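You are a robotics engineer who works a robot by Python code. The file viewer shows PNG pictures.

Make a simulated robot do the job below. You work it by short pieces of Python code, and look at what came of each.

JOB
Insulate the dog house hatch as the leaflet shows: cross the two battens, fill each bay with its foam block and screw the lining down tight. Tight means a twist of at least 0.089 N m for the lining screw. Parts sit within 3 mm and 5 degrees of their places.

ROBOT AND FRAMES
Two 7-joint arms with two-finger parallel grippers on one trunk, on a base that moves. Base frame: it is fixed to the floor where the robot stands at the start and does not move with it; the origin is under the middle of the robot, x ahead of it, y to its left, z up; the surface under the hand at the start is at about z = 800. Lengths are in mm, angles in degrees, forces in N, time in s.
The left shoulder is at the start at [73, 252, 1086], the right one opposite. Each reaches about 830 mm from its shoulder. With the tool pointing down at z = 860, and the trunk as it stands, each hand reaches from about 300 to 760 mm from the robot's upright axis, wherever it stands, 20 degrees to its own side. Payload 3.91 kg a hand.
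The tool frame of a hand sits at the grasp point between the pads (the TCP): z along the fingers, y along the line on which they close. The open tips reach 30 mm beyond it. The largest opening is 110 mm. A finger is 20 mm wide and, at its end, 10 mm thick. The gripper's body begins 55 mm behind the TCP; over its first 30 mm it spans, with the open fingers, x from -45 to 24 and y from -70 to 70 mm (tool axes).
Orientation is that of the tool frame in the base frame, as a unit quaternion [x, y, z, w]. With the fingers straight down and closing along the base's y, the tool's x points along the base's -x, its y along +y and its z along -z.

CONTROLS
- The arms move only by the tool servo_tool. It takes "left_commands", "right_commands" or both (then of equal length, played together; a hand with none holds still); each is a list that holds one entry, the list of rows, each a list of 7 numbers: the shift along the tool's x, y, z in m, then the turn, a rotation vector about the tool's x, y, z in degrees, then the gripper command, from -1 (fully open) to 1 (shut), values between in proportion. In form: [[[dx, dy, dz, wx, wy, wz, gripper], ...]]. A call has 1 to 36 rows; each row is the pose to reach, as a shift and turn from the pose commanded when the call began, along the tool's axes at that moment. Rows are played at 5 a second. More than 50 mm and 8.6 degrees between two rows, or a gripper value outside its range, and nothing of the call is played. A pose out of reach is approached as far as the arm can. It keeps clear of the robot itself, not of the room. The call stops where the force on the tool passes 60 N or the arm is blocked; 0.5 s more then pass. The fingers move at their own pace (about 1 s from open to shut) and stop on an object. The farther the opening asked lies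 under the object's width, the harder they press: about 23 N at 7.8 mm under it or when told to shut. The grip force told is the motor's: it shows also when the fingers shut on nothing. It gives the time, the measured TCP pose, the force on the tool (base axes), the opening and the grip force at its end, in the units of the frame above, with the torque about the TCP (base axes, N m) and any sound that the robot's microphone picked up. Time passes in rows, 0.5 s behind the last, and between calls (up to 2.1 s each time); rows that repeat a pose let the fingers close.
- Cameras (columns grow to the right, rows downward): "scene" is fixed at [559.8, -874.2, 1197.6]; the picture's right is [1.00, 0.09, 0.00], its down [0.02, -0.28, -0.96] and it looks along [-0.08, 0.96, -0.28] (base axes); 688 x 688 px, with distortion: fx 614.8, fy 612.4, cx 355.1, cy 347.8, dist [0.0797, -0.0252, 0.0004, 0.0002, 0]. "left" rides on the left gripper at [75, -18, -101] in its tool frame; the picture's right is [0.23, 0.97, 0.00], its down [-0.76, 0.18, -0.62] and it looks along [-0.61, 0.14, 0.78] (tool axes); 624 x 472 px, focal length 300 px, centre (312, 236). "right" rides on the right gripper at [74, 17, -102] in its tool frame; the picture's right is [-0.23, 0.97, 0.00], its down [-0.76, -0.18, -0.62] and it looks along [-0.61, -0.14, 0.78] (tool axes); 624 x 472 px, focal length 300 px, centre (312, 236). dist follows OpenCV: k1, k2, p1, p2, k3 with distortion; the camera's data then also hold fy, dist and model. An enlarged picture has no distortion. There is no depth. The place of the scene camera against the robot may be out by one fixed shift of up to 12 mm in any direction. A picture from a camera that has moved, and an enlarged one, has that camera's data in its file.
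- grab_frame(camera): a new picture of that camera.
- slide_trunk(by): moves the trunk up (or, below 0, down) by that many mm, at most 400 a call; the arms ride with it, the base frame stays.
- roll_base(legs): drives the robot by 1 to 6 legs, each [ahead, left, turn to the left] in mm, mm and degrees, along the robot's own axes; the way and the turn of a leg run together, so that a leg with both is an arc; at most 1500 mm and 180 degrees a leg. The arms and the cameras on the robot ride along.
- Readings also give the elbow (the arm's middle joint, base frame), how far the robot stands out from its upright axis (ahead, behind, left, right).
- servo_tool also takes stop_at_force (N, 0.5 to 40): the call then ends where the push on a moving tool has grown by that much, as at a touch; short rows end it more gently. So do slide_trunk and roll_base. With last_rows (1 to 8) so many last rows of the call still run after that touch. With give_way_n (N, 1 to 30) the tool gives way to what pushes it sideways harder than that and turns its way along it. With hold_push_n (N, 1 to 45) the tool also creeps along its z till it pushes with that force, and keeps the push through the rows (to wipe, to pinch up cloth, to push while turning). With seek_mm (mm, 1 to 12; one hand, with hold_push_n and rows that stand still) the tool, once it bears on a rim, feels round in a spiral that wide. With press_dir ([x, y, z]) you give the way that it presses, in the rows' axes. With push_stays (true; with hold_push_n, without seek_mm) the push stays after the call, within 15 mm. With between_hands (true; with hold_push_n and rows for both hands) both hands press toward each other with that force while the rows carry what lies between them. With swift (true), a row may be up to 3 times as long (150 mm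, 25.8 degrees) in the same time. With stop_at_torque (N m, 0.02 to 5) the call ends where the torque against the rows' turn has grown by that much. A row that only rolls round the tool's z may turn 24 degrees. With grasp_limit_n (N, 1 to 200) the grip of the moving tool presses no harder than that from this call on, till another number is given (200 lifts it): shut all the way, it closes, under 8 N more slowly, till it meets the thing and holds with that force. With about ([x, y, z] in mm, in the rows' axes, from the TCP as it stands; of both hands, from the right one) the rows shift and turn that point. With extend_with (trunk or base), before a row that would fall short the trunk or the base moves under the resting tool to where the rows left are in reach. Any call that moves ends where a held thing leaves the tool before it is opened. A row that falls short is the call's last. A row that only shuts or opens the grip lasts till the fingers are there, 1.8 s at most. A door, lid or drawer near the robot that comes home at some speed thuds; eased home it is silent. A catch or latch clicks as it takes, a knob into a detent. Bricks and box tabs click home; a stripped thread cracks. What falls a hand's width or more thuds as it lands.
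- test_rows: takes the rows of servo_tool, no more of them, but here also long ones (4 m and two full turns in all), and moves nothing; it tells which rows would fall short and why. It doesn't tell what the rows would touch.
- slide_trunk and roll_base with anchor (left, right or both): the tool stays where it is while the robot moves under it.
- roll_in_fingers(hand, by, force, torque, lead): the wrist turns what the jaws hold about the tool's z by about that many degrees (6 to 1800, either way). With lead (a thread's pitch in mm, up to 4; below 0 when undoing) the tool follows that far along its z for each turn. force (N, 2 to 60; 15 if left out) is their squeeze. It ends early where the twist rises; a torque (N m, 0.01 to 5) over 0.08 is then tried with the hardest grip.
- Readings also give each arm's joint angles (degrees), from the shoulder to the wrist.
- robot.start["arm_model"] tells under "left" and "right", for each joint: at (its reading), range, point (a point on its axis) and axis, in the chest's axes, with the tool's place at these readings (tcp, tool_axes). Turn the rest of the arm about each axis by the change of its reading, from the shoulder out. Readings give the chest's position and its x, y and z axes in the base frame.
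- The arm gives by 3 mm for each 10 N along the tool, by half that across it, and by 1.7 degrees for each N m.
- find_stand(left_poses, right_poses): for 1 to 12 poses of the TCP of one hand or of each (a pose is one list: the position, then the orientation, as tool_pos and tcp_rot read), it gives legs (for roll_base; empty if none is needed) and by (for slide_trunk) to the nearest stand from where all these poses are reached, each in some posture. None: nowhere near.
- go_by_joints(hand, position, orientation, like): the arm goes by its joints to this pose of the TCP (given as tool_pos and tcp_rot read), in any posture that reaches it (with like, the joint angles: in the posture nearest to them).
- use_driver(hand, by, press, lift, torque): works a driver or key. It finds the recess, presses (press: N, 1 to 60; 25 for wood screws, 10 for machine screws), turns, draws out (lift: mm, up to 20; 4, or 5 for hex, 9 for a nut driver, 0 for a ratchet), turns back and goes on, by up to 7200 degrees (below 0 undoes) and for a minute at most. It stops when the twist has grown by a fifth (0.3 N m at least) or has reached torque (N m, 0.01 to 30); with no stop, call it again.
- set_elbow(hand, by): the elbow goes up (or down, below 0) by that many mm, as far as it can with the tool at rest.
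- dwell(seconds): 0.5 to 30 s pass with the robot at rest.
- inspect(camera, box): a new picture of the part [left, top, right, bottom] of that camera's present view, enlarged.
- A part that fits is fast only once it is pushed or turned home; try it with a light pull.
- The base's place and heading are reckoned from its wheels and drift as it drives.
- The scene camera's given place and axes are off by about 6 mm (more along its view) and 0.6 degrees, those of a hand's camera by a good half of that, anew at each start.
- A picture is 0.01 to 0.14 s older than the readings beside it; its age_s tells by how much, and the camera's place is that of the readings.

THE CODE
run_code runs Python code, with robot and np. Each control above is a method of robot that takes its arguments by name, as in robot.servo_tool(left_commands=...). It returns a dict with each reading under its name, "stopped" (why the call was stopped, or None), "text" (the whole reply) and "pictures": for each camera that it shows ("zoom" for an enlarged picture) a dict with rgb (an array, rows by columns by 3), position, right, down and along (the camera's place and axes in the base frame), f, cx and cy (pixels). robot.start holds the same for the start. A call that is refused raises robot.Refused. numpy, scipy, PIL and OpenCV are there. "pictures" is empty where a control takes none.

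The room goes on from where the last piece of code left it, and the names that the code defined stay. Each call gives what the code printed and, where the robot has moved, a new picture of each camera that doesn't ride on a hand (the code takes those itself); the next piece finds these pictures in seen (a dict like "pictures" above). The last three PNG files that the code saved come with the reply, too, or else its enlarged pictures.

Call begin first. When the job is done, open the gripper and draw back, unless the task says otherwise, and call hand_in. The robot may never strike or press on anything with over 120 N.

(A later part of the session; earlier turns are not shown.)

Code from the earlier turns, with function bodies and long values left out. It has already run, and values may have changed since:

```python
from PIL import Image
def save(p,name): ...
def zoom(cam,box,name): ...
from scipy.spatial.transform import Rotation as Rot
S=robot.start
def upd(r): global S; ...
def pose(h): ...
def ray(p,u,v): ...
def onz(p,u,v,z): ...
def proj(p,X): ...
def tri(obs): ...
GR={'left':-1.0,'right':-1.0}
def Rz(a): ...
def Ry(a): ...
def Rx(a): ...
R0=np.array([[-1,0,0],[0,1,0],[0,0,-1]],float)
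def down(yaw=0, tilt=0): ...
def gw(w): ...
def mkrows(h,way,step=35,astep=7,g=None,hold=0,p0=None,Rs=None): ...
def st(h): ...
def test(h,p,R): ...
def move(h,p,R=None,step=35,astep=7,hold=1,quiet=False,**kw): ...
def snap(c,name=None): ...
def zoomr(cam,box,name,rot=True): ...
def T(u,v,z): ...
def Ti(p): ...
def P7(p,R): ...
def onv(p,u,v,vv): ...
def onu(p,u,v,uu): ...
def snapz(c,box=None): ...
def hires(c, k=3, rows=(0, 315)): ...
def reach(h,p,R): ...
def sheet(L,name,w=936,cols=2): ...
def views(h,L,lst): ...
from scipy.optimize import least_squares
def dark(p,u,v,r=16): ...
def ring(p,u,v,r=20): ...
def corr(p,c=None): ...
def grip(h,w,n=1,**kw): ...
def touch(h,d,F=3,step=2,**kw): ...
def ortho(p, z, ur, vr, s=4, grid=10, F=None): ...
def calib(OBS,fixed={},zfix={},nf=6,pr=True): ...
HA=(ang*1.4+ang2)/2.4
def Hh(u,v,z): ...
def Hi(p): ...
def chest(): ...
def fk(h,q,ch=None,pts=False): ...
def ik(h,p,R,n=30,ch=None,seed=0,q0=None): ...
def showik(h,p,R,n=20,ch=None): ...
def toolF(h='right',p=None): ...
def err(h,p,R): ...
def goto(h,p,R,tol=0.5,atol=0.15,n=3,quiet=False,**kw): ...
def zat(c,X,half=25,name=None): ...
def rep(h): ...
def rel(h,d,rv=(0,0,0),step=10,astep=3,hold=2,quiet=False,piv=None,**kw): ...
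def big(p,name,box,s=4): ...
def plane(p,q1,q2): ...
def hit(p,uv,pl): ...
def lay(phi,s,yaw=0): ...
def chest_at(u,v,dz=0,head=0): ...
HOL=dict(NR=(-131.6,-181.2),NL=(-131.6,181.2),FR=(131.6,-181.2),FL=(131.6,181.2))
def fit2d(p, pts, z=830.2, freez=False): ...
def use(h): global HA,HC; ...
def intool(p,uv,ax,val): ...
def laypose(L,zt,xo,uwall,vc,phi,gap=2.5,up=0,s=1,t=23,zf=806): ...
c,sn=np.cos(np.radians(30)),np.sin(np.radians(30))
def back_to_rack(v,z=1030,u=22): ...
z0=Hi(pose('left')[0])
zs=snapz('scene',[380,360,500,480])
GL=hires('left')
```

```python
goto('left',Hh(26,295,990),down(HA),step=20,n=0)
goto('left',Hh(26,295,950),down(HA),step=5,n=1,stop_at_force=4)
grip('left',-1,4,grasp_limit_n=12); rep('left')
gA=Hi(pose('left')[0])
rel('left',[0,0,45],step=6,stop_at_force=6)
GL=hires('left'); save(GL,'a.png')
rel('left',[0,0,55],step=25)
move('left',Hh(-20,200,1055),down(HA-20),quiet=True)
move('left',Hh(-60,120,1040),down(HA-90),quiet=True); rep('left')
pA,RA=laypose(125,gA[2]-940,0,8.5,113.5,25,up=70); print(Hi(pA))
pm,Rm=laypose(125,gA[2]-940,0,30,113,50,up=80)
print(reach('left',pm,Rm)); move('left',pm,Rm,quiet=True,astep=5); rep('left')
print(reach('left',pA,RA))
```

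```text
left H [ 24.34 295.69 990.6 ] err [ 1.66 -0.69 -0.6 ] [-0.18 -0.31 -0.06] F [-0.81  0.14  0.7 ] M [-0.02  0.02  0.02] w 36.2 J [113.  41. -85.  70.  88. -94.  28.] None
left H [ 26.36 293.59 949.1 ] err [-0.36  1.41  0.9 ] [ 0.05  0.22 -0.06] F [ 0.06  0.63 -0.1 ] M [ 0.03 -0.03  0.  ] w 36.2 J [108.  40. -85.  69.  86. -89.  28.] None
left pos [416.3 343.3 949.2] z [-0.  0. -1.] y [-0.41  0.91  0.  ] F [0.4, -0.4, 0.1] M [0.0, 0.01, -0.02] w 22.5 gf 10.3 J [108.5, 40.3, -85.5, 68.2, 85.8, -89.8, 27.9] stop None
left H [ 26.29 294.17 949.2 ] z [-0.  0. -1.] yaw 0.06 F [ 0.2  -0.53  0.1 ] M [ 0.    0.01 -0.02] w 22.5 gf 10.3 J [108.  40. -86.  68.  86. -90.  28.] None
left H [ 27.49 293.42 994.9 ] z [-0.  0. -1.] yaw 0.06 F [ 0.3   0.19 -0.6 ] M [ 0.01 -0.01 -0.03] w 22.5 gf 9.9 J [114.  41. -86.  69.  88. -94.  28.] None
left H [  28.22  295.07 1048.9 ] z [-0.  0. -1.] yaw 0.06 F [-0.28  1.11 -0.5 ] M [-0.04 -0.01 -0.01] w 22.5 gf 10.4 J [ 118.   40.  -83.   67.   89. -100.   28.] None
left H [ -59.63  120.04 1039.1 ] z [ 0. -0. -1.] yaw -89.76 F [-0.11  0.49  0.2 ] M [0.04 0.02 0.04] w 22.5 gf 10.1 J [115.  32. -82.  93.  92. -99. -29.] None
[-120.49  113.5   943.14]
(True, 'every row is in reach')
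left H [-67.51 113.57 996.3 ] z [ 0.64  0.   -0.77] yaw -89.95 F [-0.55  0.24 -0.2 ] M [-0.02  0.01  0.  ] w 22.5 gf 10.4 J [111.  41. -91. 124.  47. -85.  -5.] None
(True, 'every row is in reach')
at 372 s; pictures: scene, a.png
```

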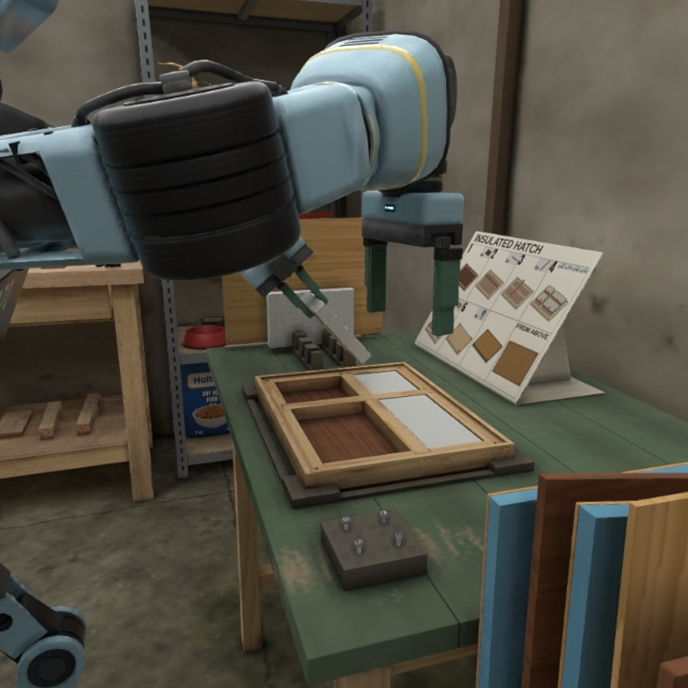

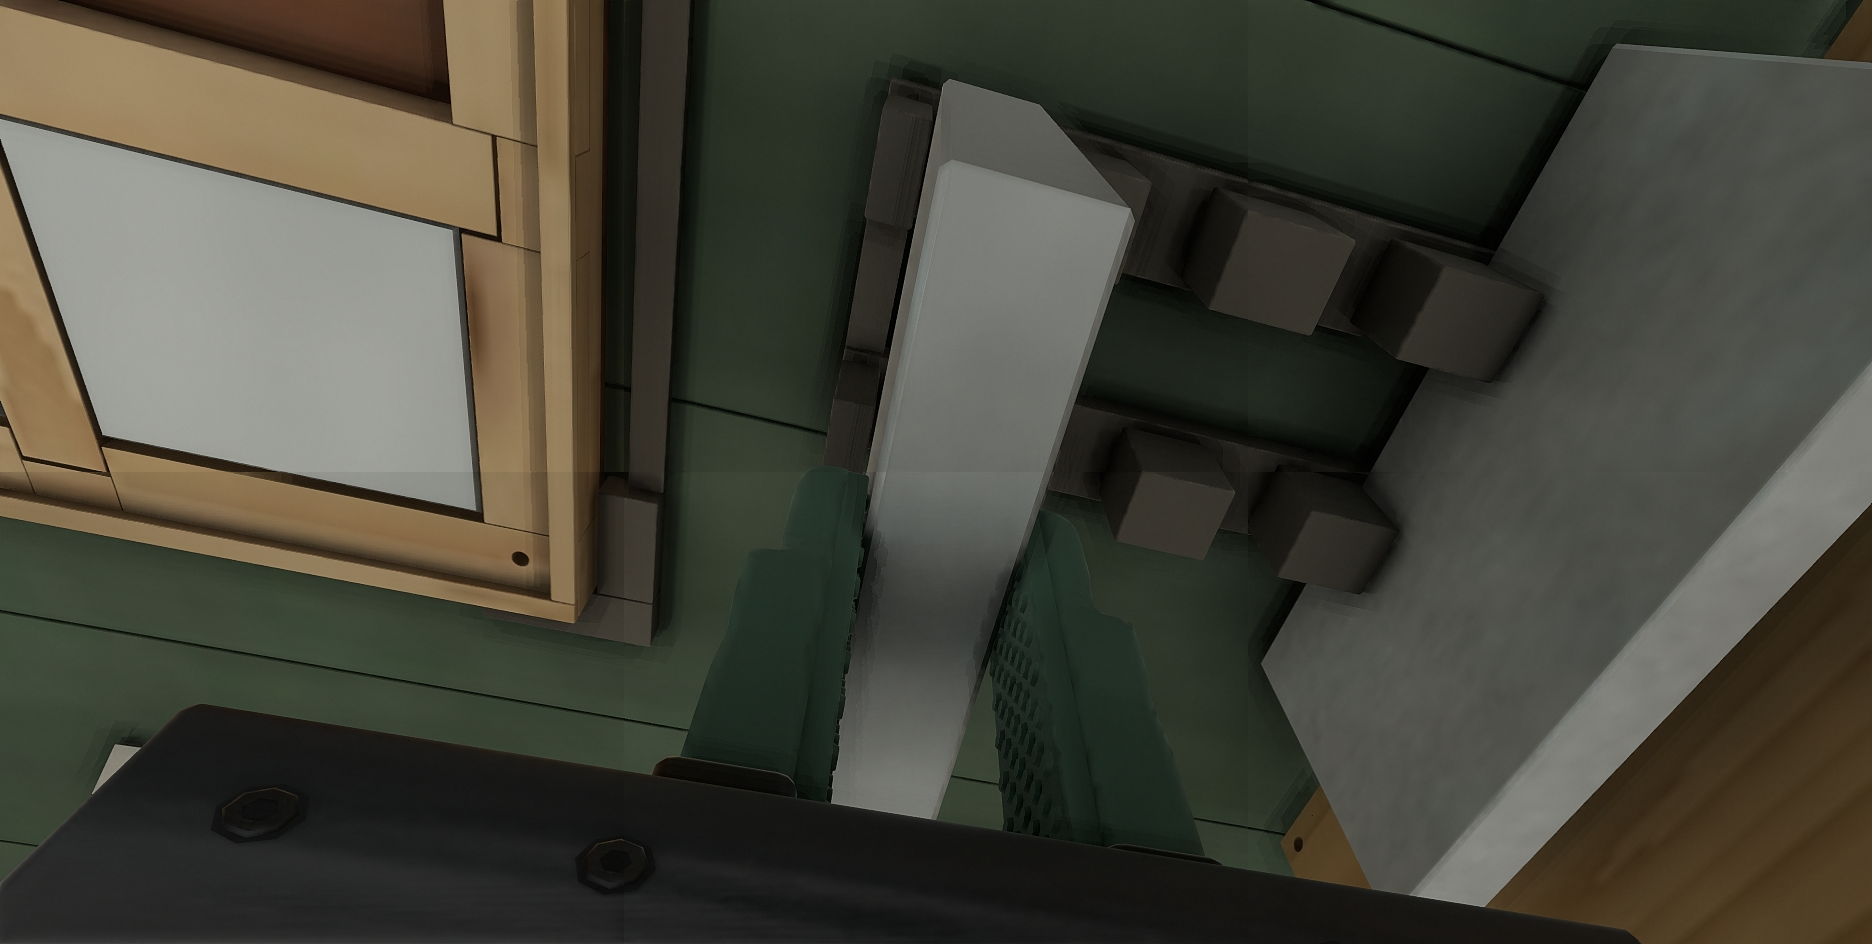

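```python
ztA=gA[2]-940
print([intool(GL,uv,2,ztA) for uv in [(952,160),(1131,208)]],[intool(GL,uv,2,ztA+125) for uv in [(949,79),(1039,104)]])
pA,RA=laypose(125,ztA,0.5,8.5,113.5,25,up=65,gap=4)
move('left',pA,RA,quiet=True,astep=5,step=25); rep('left')
pA,RA=laypose(125,ztA,0.5,8.5,113.5,25,up=29,gap=4)
goto('left',pA,RA,n=1,step=8,stop_at_force=4)
GL=hires('left'); save(GL,'b.png')
use('right')
po,Ro=Hh(-10,-20,1000),down(HA+40,0)
print(reach('right',po,Ro))
move('right',po,Ro,quiet=True,hold=2); rep('right')
G=hires('right'); save(G,'a.png')
use('left')
```

```text
[array([ 58.11, -10.36,   9.2 ]), array([58.28, 10.1 ,  9.2 ])] [array([ 57.82,  -8.62, 134.2 ]), array([ 58.04,  11.74, 134.2 ])]
left H [-122.28  114.82  940.6 ] z [ 0.91 -0.01 -0.42] yaw -90.49 F [-0.55  0.24 -0.6 ] M [-0.01  0.01  0.04] w 22.5 gf 10.3 J [  97.   41. -106.  136.   -3.  -94.   12.] None
left H [-121.07  112.86  902.3 ] err [-0.92  0.14 -0.16] [-0.12  0.06  0.05] F [-1.15 -0.37  1.  ] M [-0.    0.02 -0.04] w 22.4 J [  94.   40. -109.  132.   -7.  -92.   15.] None
(True, 'every row is in reach')
right H [  -7.64  -21.7  1002.8 ] z [-0.  0. -1.] yaw 39.88 F [ 0.05 -0.13  0.3 ] M [0.01 0.03 0.  ] w 109.9 gf 0.0 J [ 114.    2.  -86.   60.  -91.   94. -161.] None
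at 379 s; pictures: scene, b.png, a.png
```

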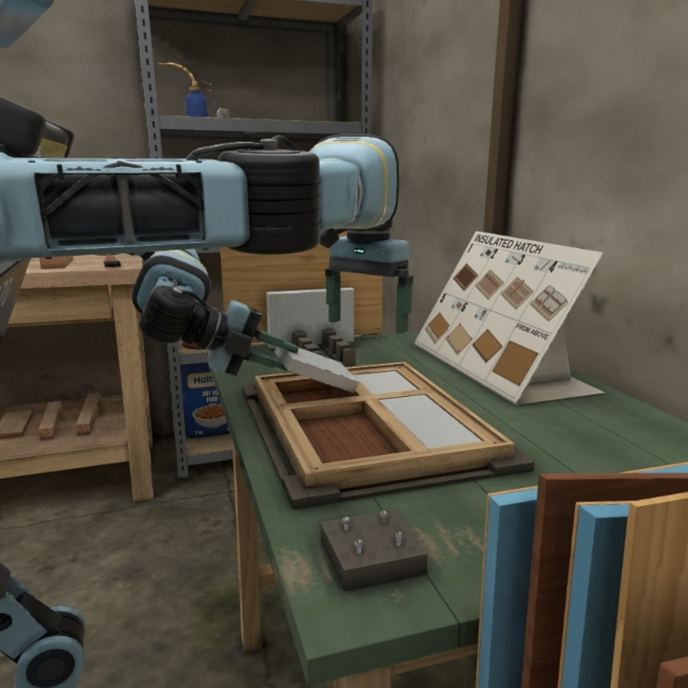

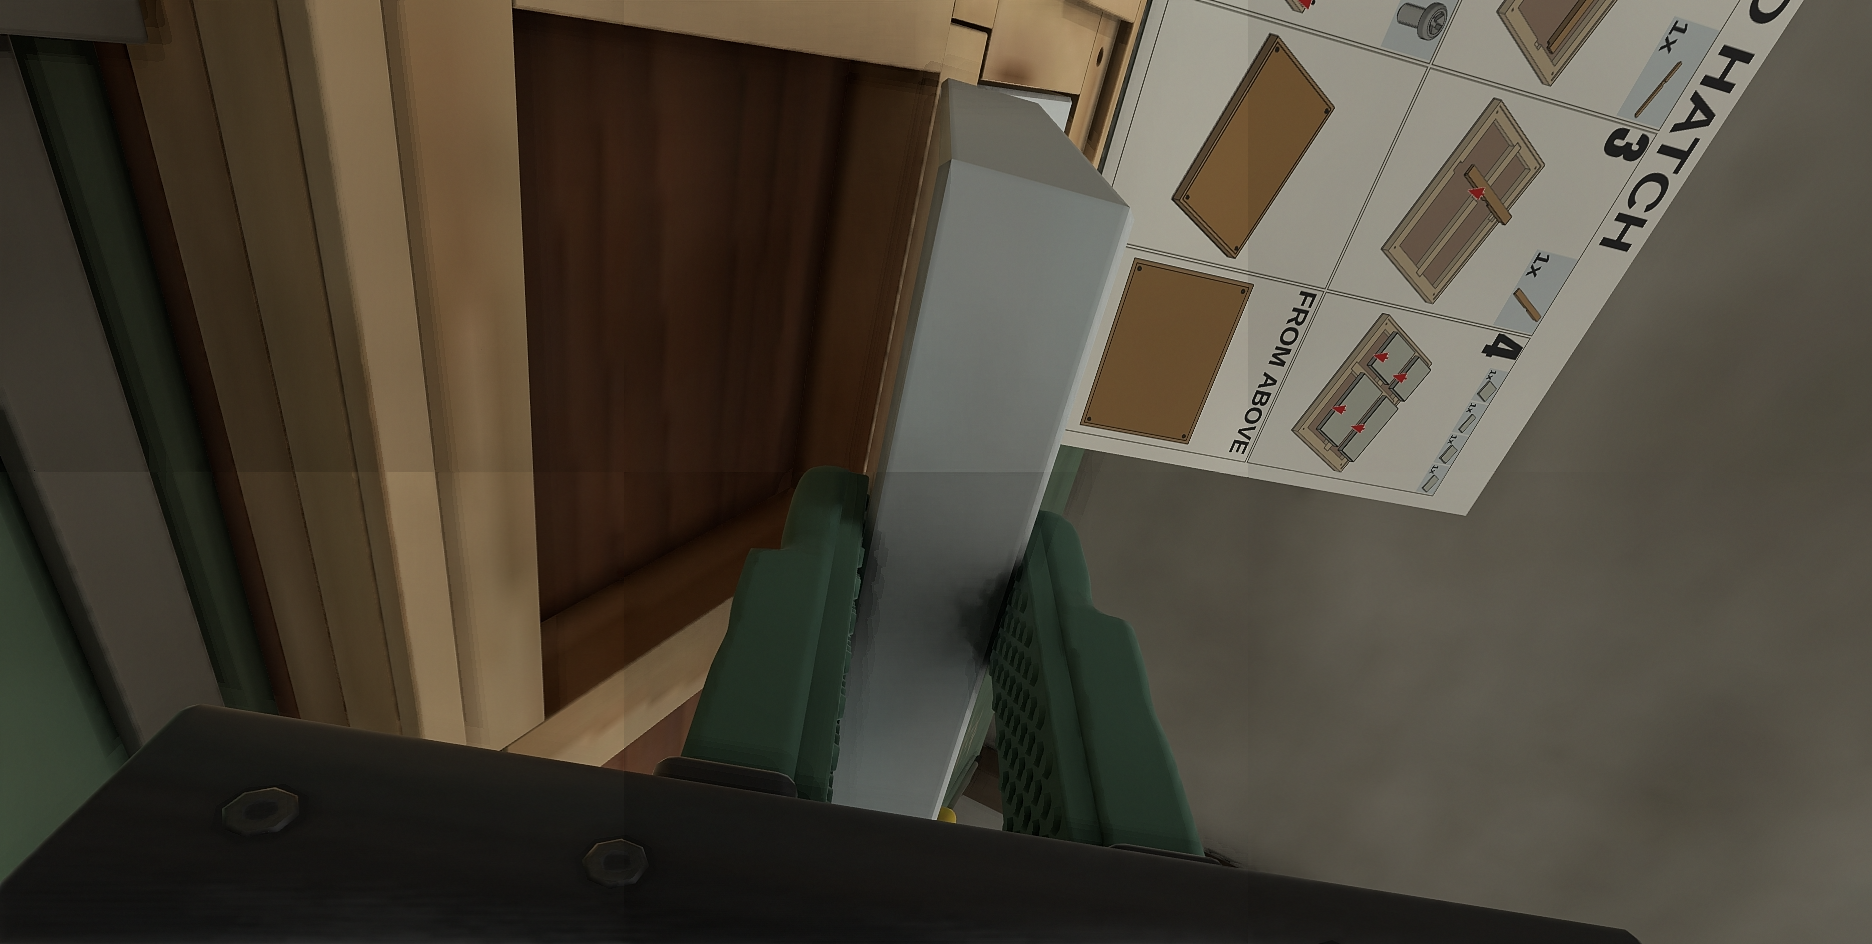

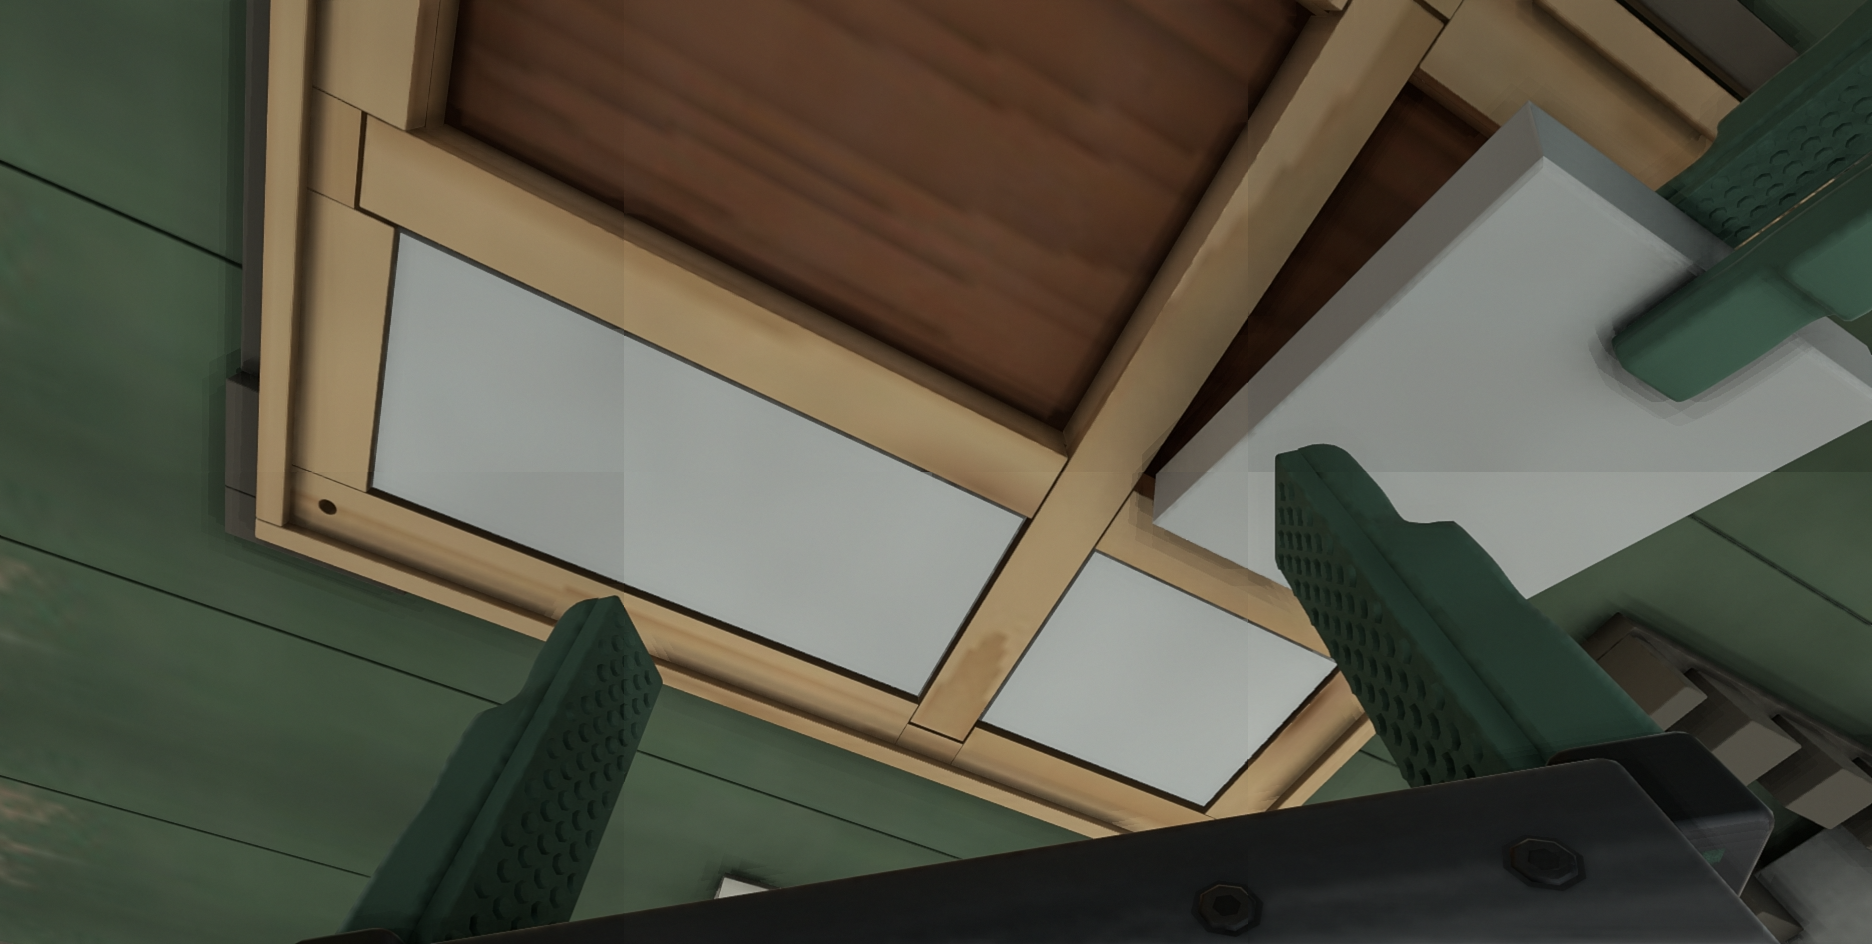

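```python
def camH(p,pts,sig=(3,0.4)):
    # camera pose in hatch frame, refined on known points (prior = readings)
    use(p['hand']); q=dict(corr(p)); Q=Rz(-HA)
    q['position']=Hi(q['position'])
    for k in ('right','down','along'): q[k]=Q@np.array(q[k])
    def mk(x):
        w=dict(q); D=Rot.from_rotvec(np.radians(x[3:])).as_matrix(); w['position']=q['position']+x[:3]
        for k in ('right','down','along'): w[k]=D@q[k]
        return w
    def res(x):
        w=mk(x); return np.r_[np.concatenate([proj(w,(m[0],m[1],m[2] if len(m)>2 else 830.2))[0]-px for m,px in pts])/1.5,x[:3]/sig[0],x[3:]/sig[1]]
    s=least_squares(res,np.zeros(6)); print(p['hand'],'corr',s.x,'res',s.fun[:-6]*1.5)
    return mk(s.x)
def fitbox(obs,x0):
    # obs: (cam,(a,b,c) box coords,(px,py)); pose: origin + rotvec(deg)
    def P(x,m): return x[:3]+Rot.from_euler('xyz',x[3:],degrees=True).as_matrix()@np.array(m,float)
    def res(x): return np.r_[np.concatenate([proj(w,P(x,m))[0]-px for w,m,px in obs])/1.5,(x[3:]-x0[3:])/1.0,(x[:3]-x0[:3])/5]
    s=least_squares(res,np.array(x0,float)); print('pose',s.x,'res',s.fun[:-6]*1.5)
    return lambda m:P(s.x,m)
wl=camH(GL,[((8,170),(940,72)),((-120,170),(513,8)),((-120,57),(544,720)),((120,170),(1077,95))])
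wr=camH(G,[((8,57),(1133,490)),((-120,57),(1419,66)),(HOL['FR'],dark(G,327,506)),((8,-170),(408,130)),((120,170),(1209,813)),((120,-170),(366,490))])
use('left')
x0=np.array([-5,113.5,835,0,25,0.])
Pb=fitbox([(wl,(0,55,1.5),(949,79)),(wl,(0,55,21.5),(1039,104)),(wl,(-125,55,1.5),(952,160)),(wl,(-125,55,21.5),(1129,206)),(wr,(0,-55,1),(1155,475)),(wr,(0,-55,22),(1153,524)),(wr,(-125,-55,1),(1530,102)),(wr,(-125,-55,22),(1544,156)),(wr,(0,55,22),(1528,598))],x0)
for m in [(0,-55,0),(0,55,0),(0,-55,23),(0,55,23),(-125,-55,0),(-125,55,0)]: print(m,Pb(m))
```

```text
left corr [ 0.4  -0.85  2.6   0.27  0.08  0.31] res [-0.1   0.82  0.49 -0.02 -0.65  0.19  0.08 -1.32]
right corr [ 2.72 -3.77 -1.51  0.31  0.06 -0.03] res [ 0.52  0.12  0.29 -1.85  0.31 -0.98 -0.14  0.88 -3.39  1.74  1.17  0.8 ]
pose [ -6.87 118.52 836.73   0.11  24.57   2.48] res [ -3.21 -19.95  -2.51 -20.36  -5.62  13.38  -3.88  12.75  21.25   1.52  20.7    2.65  11.96  -5.68  15.42  -1.42 -78.61  48.33]
(0, -55, 0) [ -4.53  63.57 836.63]
(0, 55, 0) [ -9.21 173.47 836.82]
(0, -55, 23) [  5.03  63.94 857.55]
(0, 55, 23) [  0.35 173.84 857.74]
(-125, -55, 0) [-118.1    58.65  888.61]
(-125, 55, 0) [-122.78  168.55  888.8 ]
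at 379 s; pictures: none, as the robot has not moved
```

```python
Pb=fitbox([(wl,(0,55,1.5),(949,79)),(wl,(0,55,21.5),(1039,104)),(wl,(-125,55,1.5),(952,160)),(wl,(-125,55,21.5),(1129,206)),(wr,(0,-55,1),(1155,475)),(wr,(0,-55,22),(1153,524)),(wr,(-125,-55,1),(1530,102)),(wr,(-125,-55,22),(1544,156))],x0)
for m in [(0,-55,0),(0,55,0),(0,-55,23),(0,55,23),(-125,-55,0),(-125,55,0)]: print(m,Pb(m))
```

```text
pose [ -2.35 114.85 835.15   0.93  24.02   0.24] res [ 1.95  1.23 -1.67  2.87  3.11 -1.3  -5.44  2.51  6.4  -0.93  3.99 -1.42  0.01  2.33  1.05  3.23]
(0, -55, 0) [ -2.49  59.86 834.33]
(0, 55, 0) [ -2.21 169.85 835.97]
(0, -55, 23) [  6.87  59.52 855.34]
(0, 55, 23) [  7.15 169.51 856.98]
(-125, -55, 0) [-116.66   59.39  885.21]
(-125, 55, 0) [-116.39  169.38  886.85]
at 379 s; pictures: none, as the robot has not moved
```

```python
rel('left',[-1.5,-1.1,0],[-0.4,0,0])
r=rel('left',[0,0,-34],step=1.0,stop_at_force=3)
G=hires('right'); save(G,'a.png')
zs=snapz('scene',[220,290,390,460]); save(zs,'b.png')
```

```text
left H [-123.81  112.1   901.6 ] z [ 0.91  0.   -0.42] yaw -89.65 F [ 0.36  0.06 -0.1 ] M [ 0.01 -0.03 -0.01] w 22.4 gf 11.9 J [  93.   40. -109.  132.   -8.  -92.   15.] None
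  >> ["stopped in row 34 (left hand): the force on the tool changed by as much as was asked; the commanded pose now lies on the row's line, as far along as the tool got"]
left H [-123.82  111.34  872.2 ] z [ 0.91  0.01 -0.42] yaw -89.56 F [-0.02  1.43  0.7 ] M [-0.01 -0.12  0.03] w 22.5 gf 11.9 J [  91.   38. -112.  128.  -11.  -91.   17.] stopped in row 34 (left hand): the force on the tool changed by as much as was asked; the commanded pose now lies on the row's line, as far along as the tool got
at 387 s; pictures: scene, a.png, b.png
```

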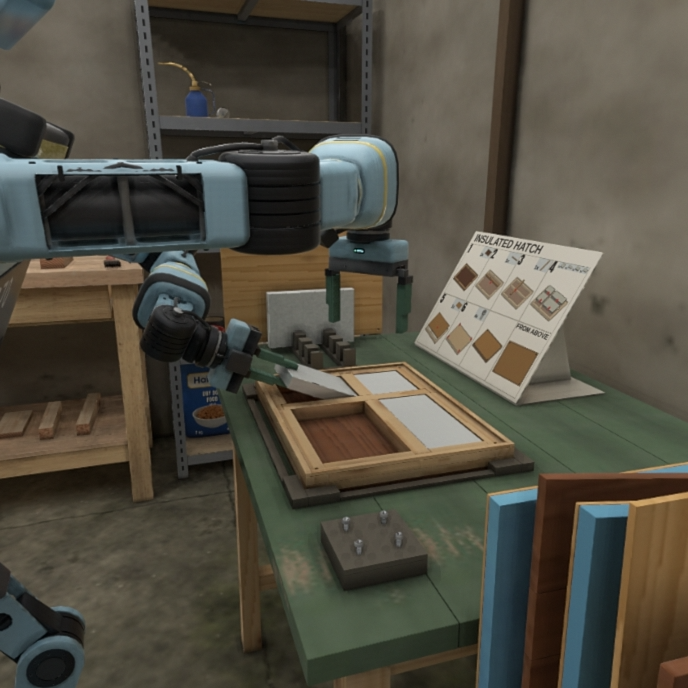

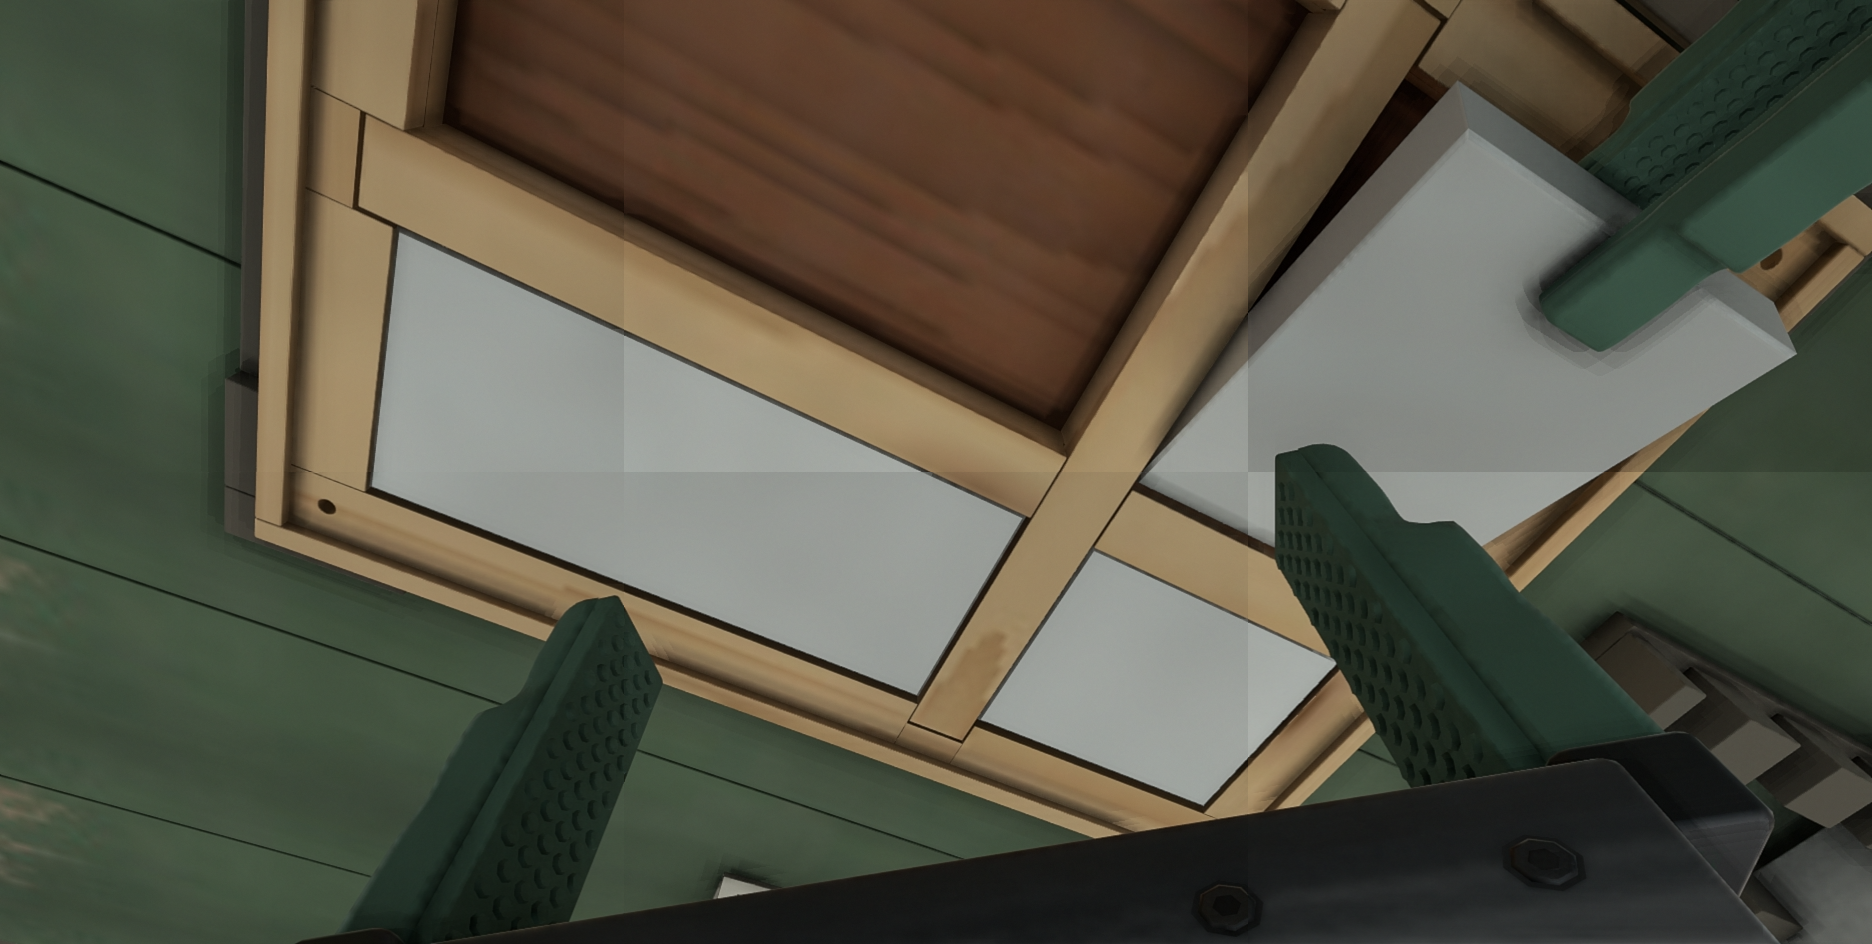

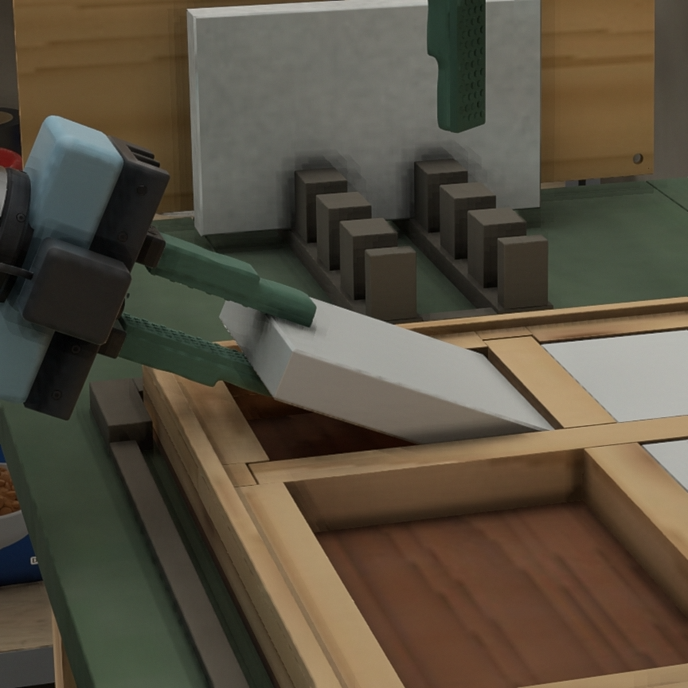

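```python
c,sn=np.cos(np.radians(25)),np.sin(np.radians(25))
r=rel('left',[5,0.5,0.5],step=0.6,stop_at_force=2.5)
grip('left',32,3)
rel('left',[-37*c,0,37*sn-5],step=4,stop_at_force=5)
zs=snapz('scene',[220,290,390,460]); save(zs,'a.png')
z0=Hi(pose('left')[0])
rel('left',[3,0,876-z0[2]],step=4,stop_at_force=4)
rel('left',[25,0,0],step=0.8,stop_at_force=3)
zs=snapz('scene',[220,290,390,460]); save(zs,'b.png')
```

```text
>> ["stopped in row 9 (left hand): the force on the tool changed by as much as was asked; the commanded pose now lies on the row's line, as far along as the tool got"]
left H [-119.92  111.26  872.7 ] z [ 0.91  0.01 -0.42] yaw -89.52 F [ 0.46 -0.2  -0.6 ] M [ 0.05 -0.02 -0.02] w 22.5 gf 11.0 J [  91.   39. -111.  128.  -11.  -90.   17.] stopped in row 9 (left hand): the force on the tool changed by as much as was asked; the commanded pose now lies on the row's line, as far along as the tool got
left pos [355.7 117.2 871.7] z [ 0.83  0.37 -0.42] y [0.38 0.18 0.91] F [0.1, 0.6, 0.7] M [-0.03, 0.03, -0.01] w 32.6 gf 0.0 J [90.9, 38.7, -111.3, 127.4, -11.0, -90.3, 17.2] stop None
left H [-153.19  112.41  882.5 ] z [ 0.91  0.   -0.42] yaw -89.76 F [ 0.21 -0.75 -0.2 ] M [0.03 0.01 0.05] w 32.6 gf 0.1 J [  89.   39. -112.  133.  -13.  -96.   16.] None
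left H [-150.47  111.64  876.9 ] z [ 0.91  0.   -0.42] yaw -89.76 F [ 0.88  0.27 -0.7 ] M [-0.02  0.01  0.01] w 32.6 gf 0.0 J [  89.   39. -112.  132.  -14.  -96.   16.] None
left H [-124.9   113.35  875.4 ] z [ 0.91  0.   -0.42] yaw -89.65 F [-0.89 -0.04 -0.7 ] M [-0.01 -0.01 -0.02] w 32.6 gf 0.0 J [  91.   39. -111.  128.  -11.  -91.   17.] None
at 400 s; pictures: scene, a.png, b.png
```

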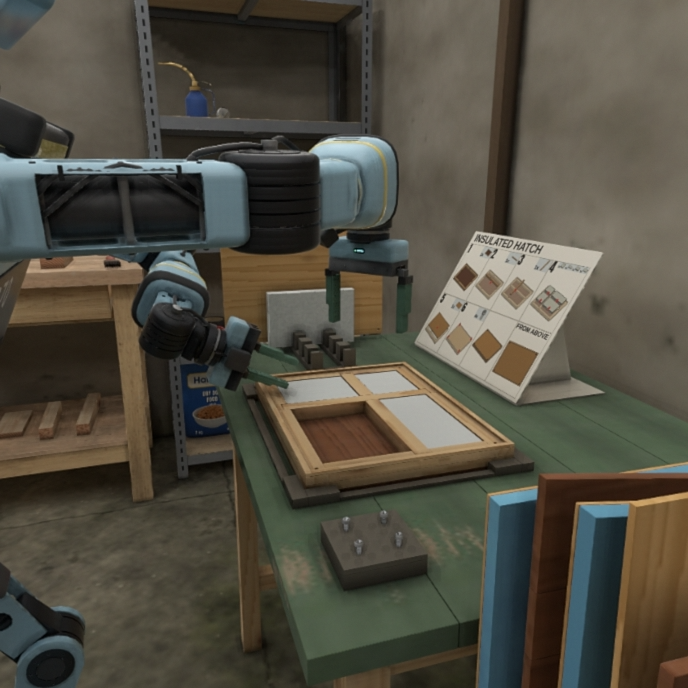

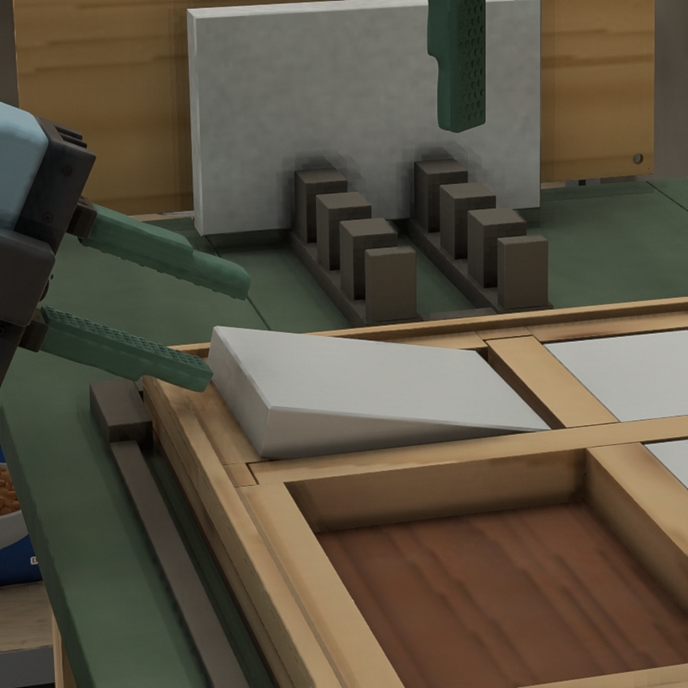

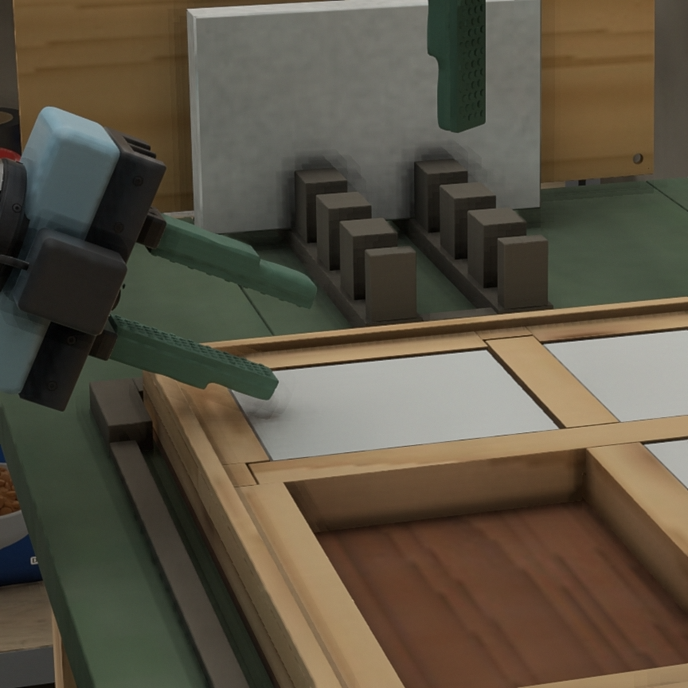

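```python
use('right'); move('right',Hh(-60,-300,1080),down(HA+13),quiet=True); use('left')
rel('left',[-10,0,70],step=20,quiet=True)
GR['left']=gw(36)
move('left',Hh(-60,120,1030),down(HA-90),quiet=True,astep=6)
move('left',Hh(0,220,1060),down(HA-30),quiet=True)
def lean(th): return Rz(HA)@Rx(th)@R0
print(reach('left',Hh(26,400,1040),lean(8)))
move('left',Hh(26,400,1040),lean(8),quiet=True,hold=2,step=25); rep('left'); print(Hi(S['left_elbow']))
GL=hires('left'); save(GL,'a.png')
print(reach('left',Hh(26,457,950),lean(8)))
```

```text
(True, 'every row is in reach')
left H [  24.7   400.92 1039.1 ] z [-0.    0.14 -0.99] yaw -0.22 F [-0.26 -0.1  -0.7 ] M [-0.02  0.04  0.01] w 36.7 gf 0.2 J [ 117.   45.  -84.   62.   81. -100.   15.] None
[-276.06  432.59 1183.6 ]
(True, 'every row is in reach')
at 411 s; pictures: scene, a.png
```

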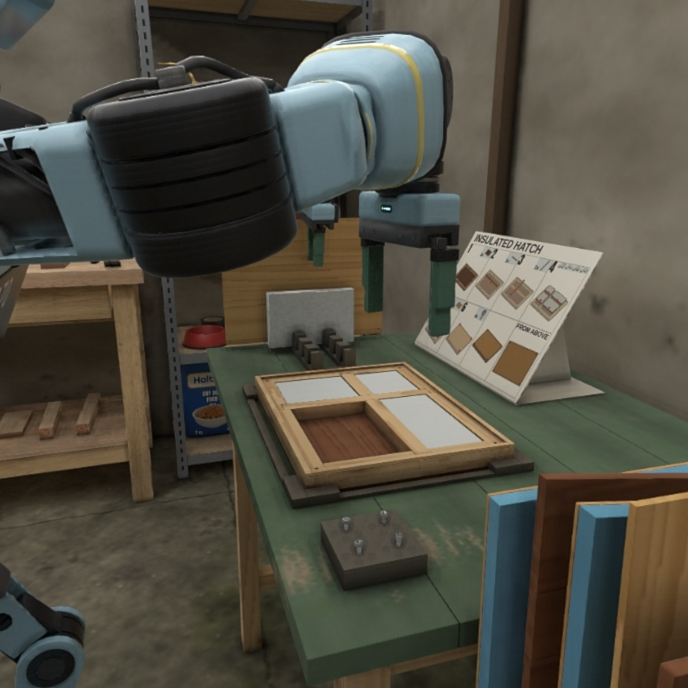

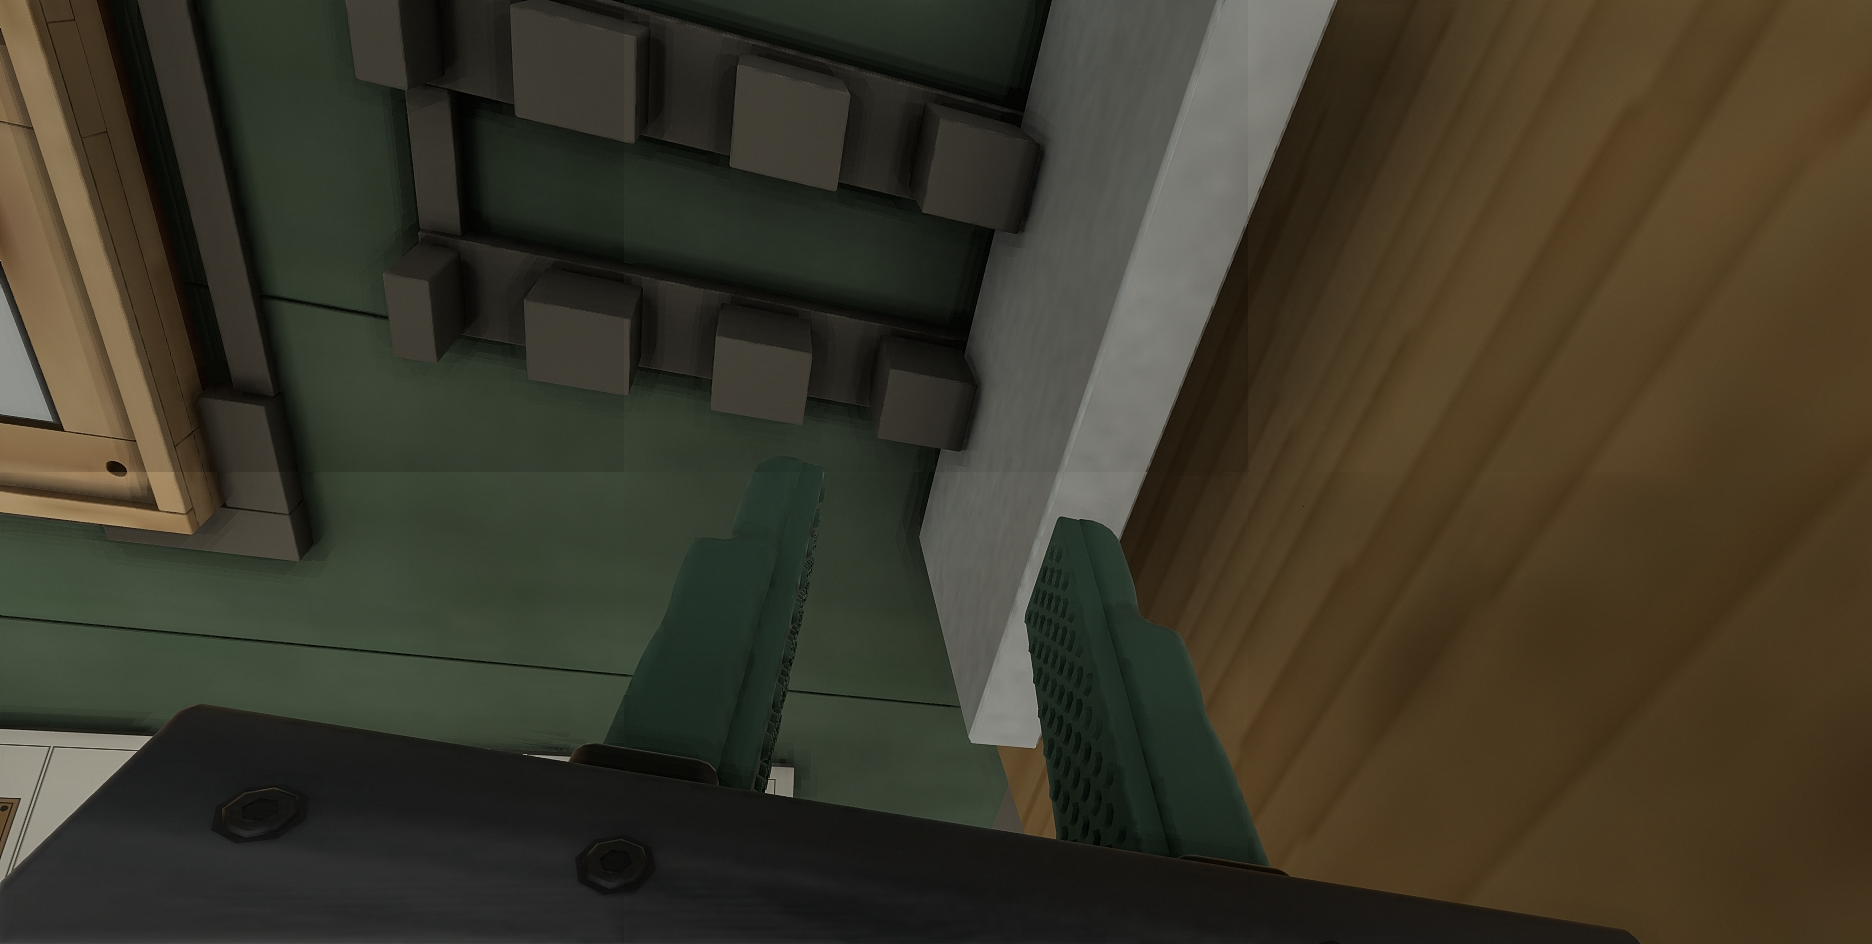

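```python
l=corr(GL)
def onH(p,uv,ax,val):
    o,d=ray(p,*uv); o=Hi(o); d=Rz(-HA)@d; return o+d*(val-o[ax])/d[ax]
print('D',[onH(l,uv,2,940) for uv in [(1215,0),(1337,0),(970,742),(1035,748)]])
print('lining',[onH(l,uv,0,217) for uv in [(996,746),(1026,833)]])
ax=np.array([0,np.sin(np.radians(8)),-np.cos(np.radians(8))])
gD=np.array([26.4,458.5,931])-ax*20   # pad middle at z=931, 20 mm beyond the TCP
print(gD)
goto('left',Hh(*(gD-ax*45)),lean(8),step=6,n=1,stop_at_force=3)
print(Hi(S['left_elbow']))
GL=hires('left'); save(GL,'a.png')
```

```text
D [array([-55.59, 447.53, 940.  ]), array([-60.87, 470.49, 940.  ]), array([126.82, 448.62, 940.  ]), array([127.14, 469.9 , 940.  ])]
lining [array([217.  , 503.14, 837.22]), array([217.  , 505.6 , 891.49])]
[ 26.4  455.72 950.81]
left H [ 26.62 449.05 994.  ] err [-0.22  0.4   1.37] [-0.09 -0.07  0.25] F [0.17 0.14 0.3 ] M [ 0.02  0.   -0.01] w 36.7 J [113.  47. -86.  56.  80. -94.   8.] None
[-283.97  441.66 1169.9 ]
at 415 s; pictures: scene, a.png
```

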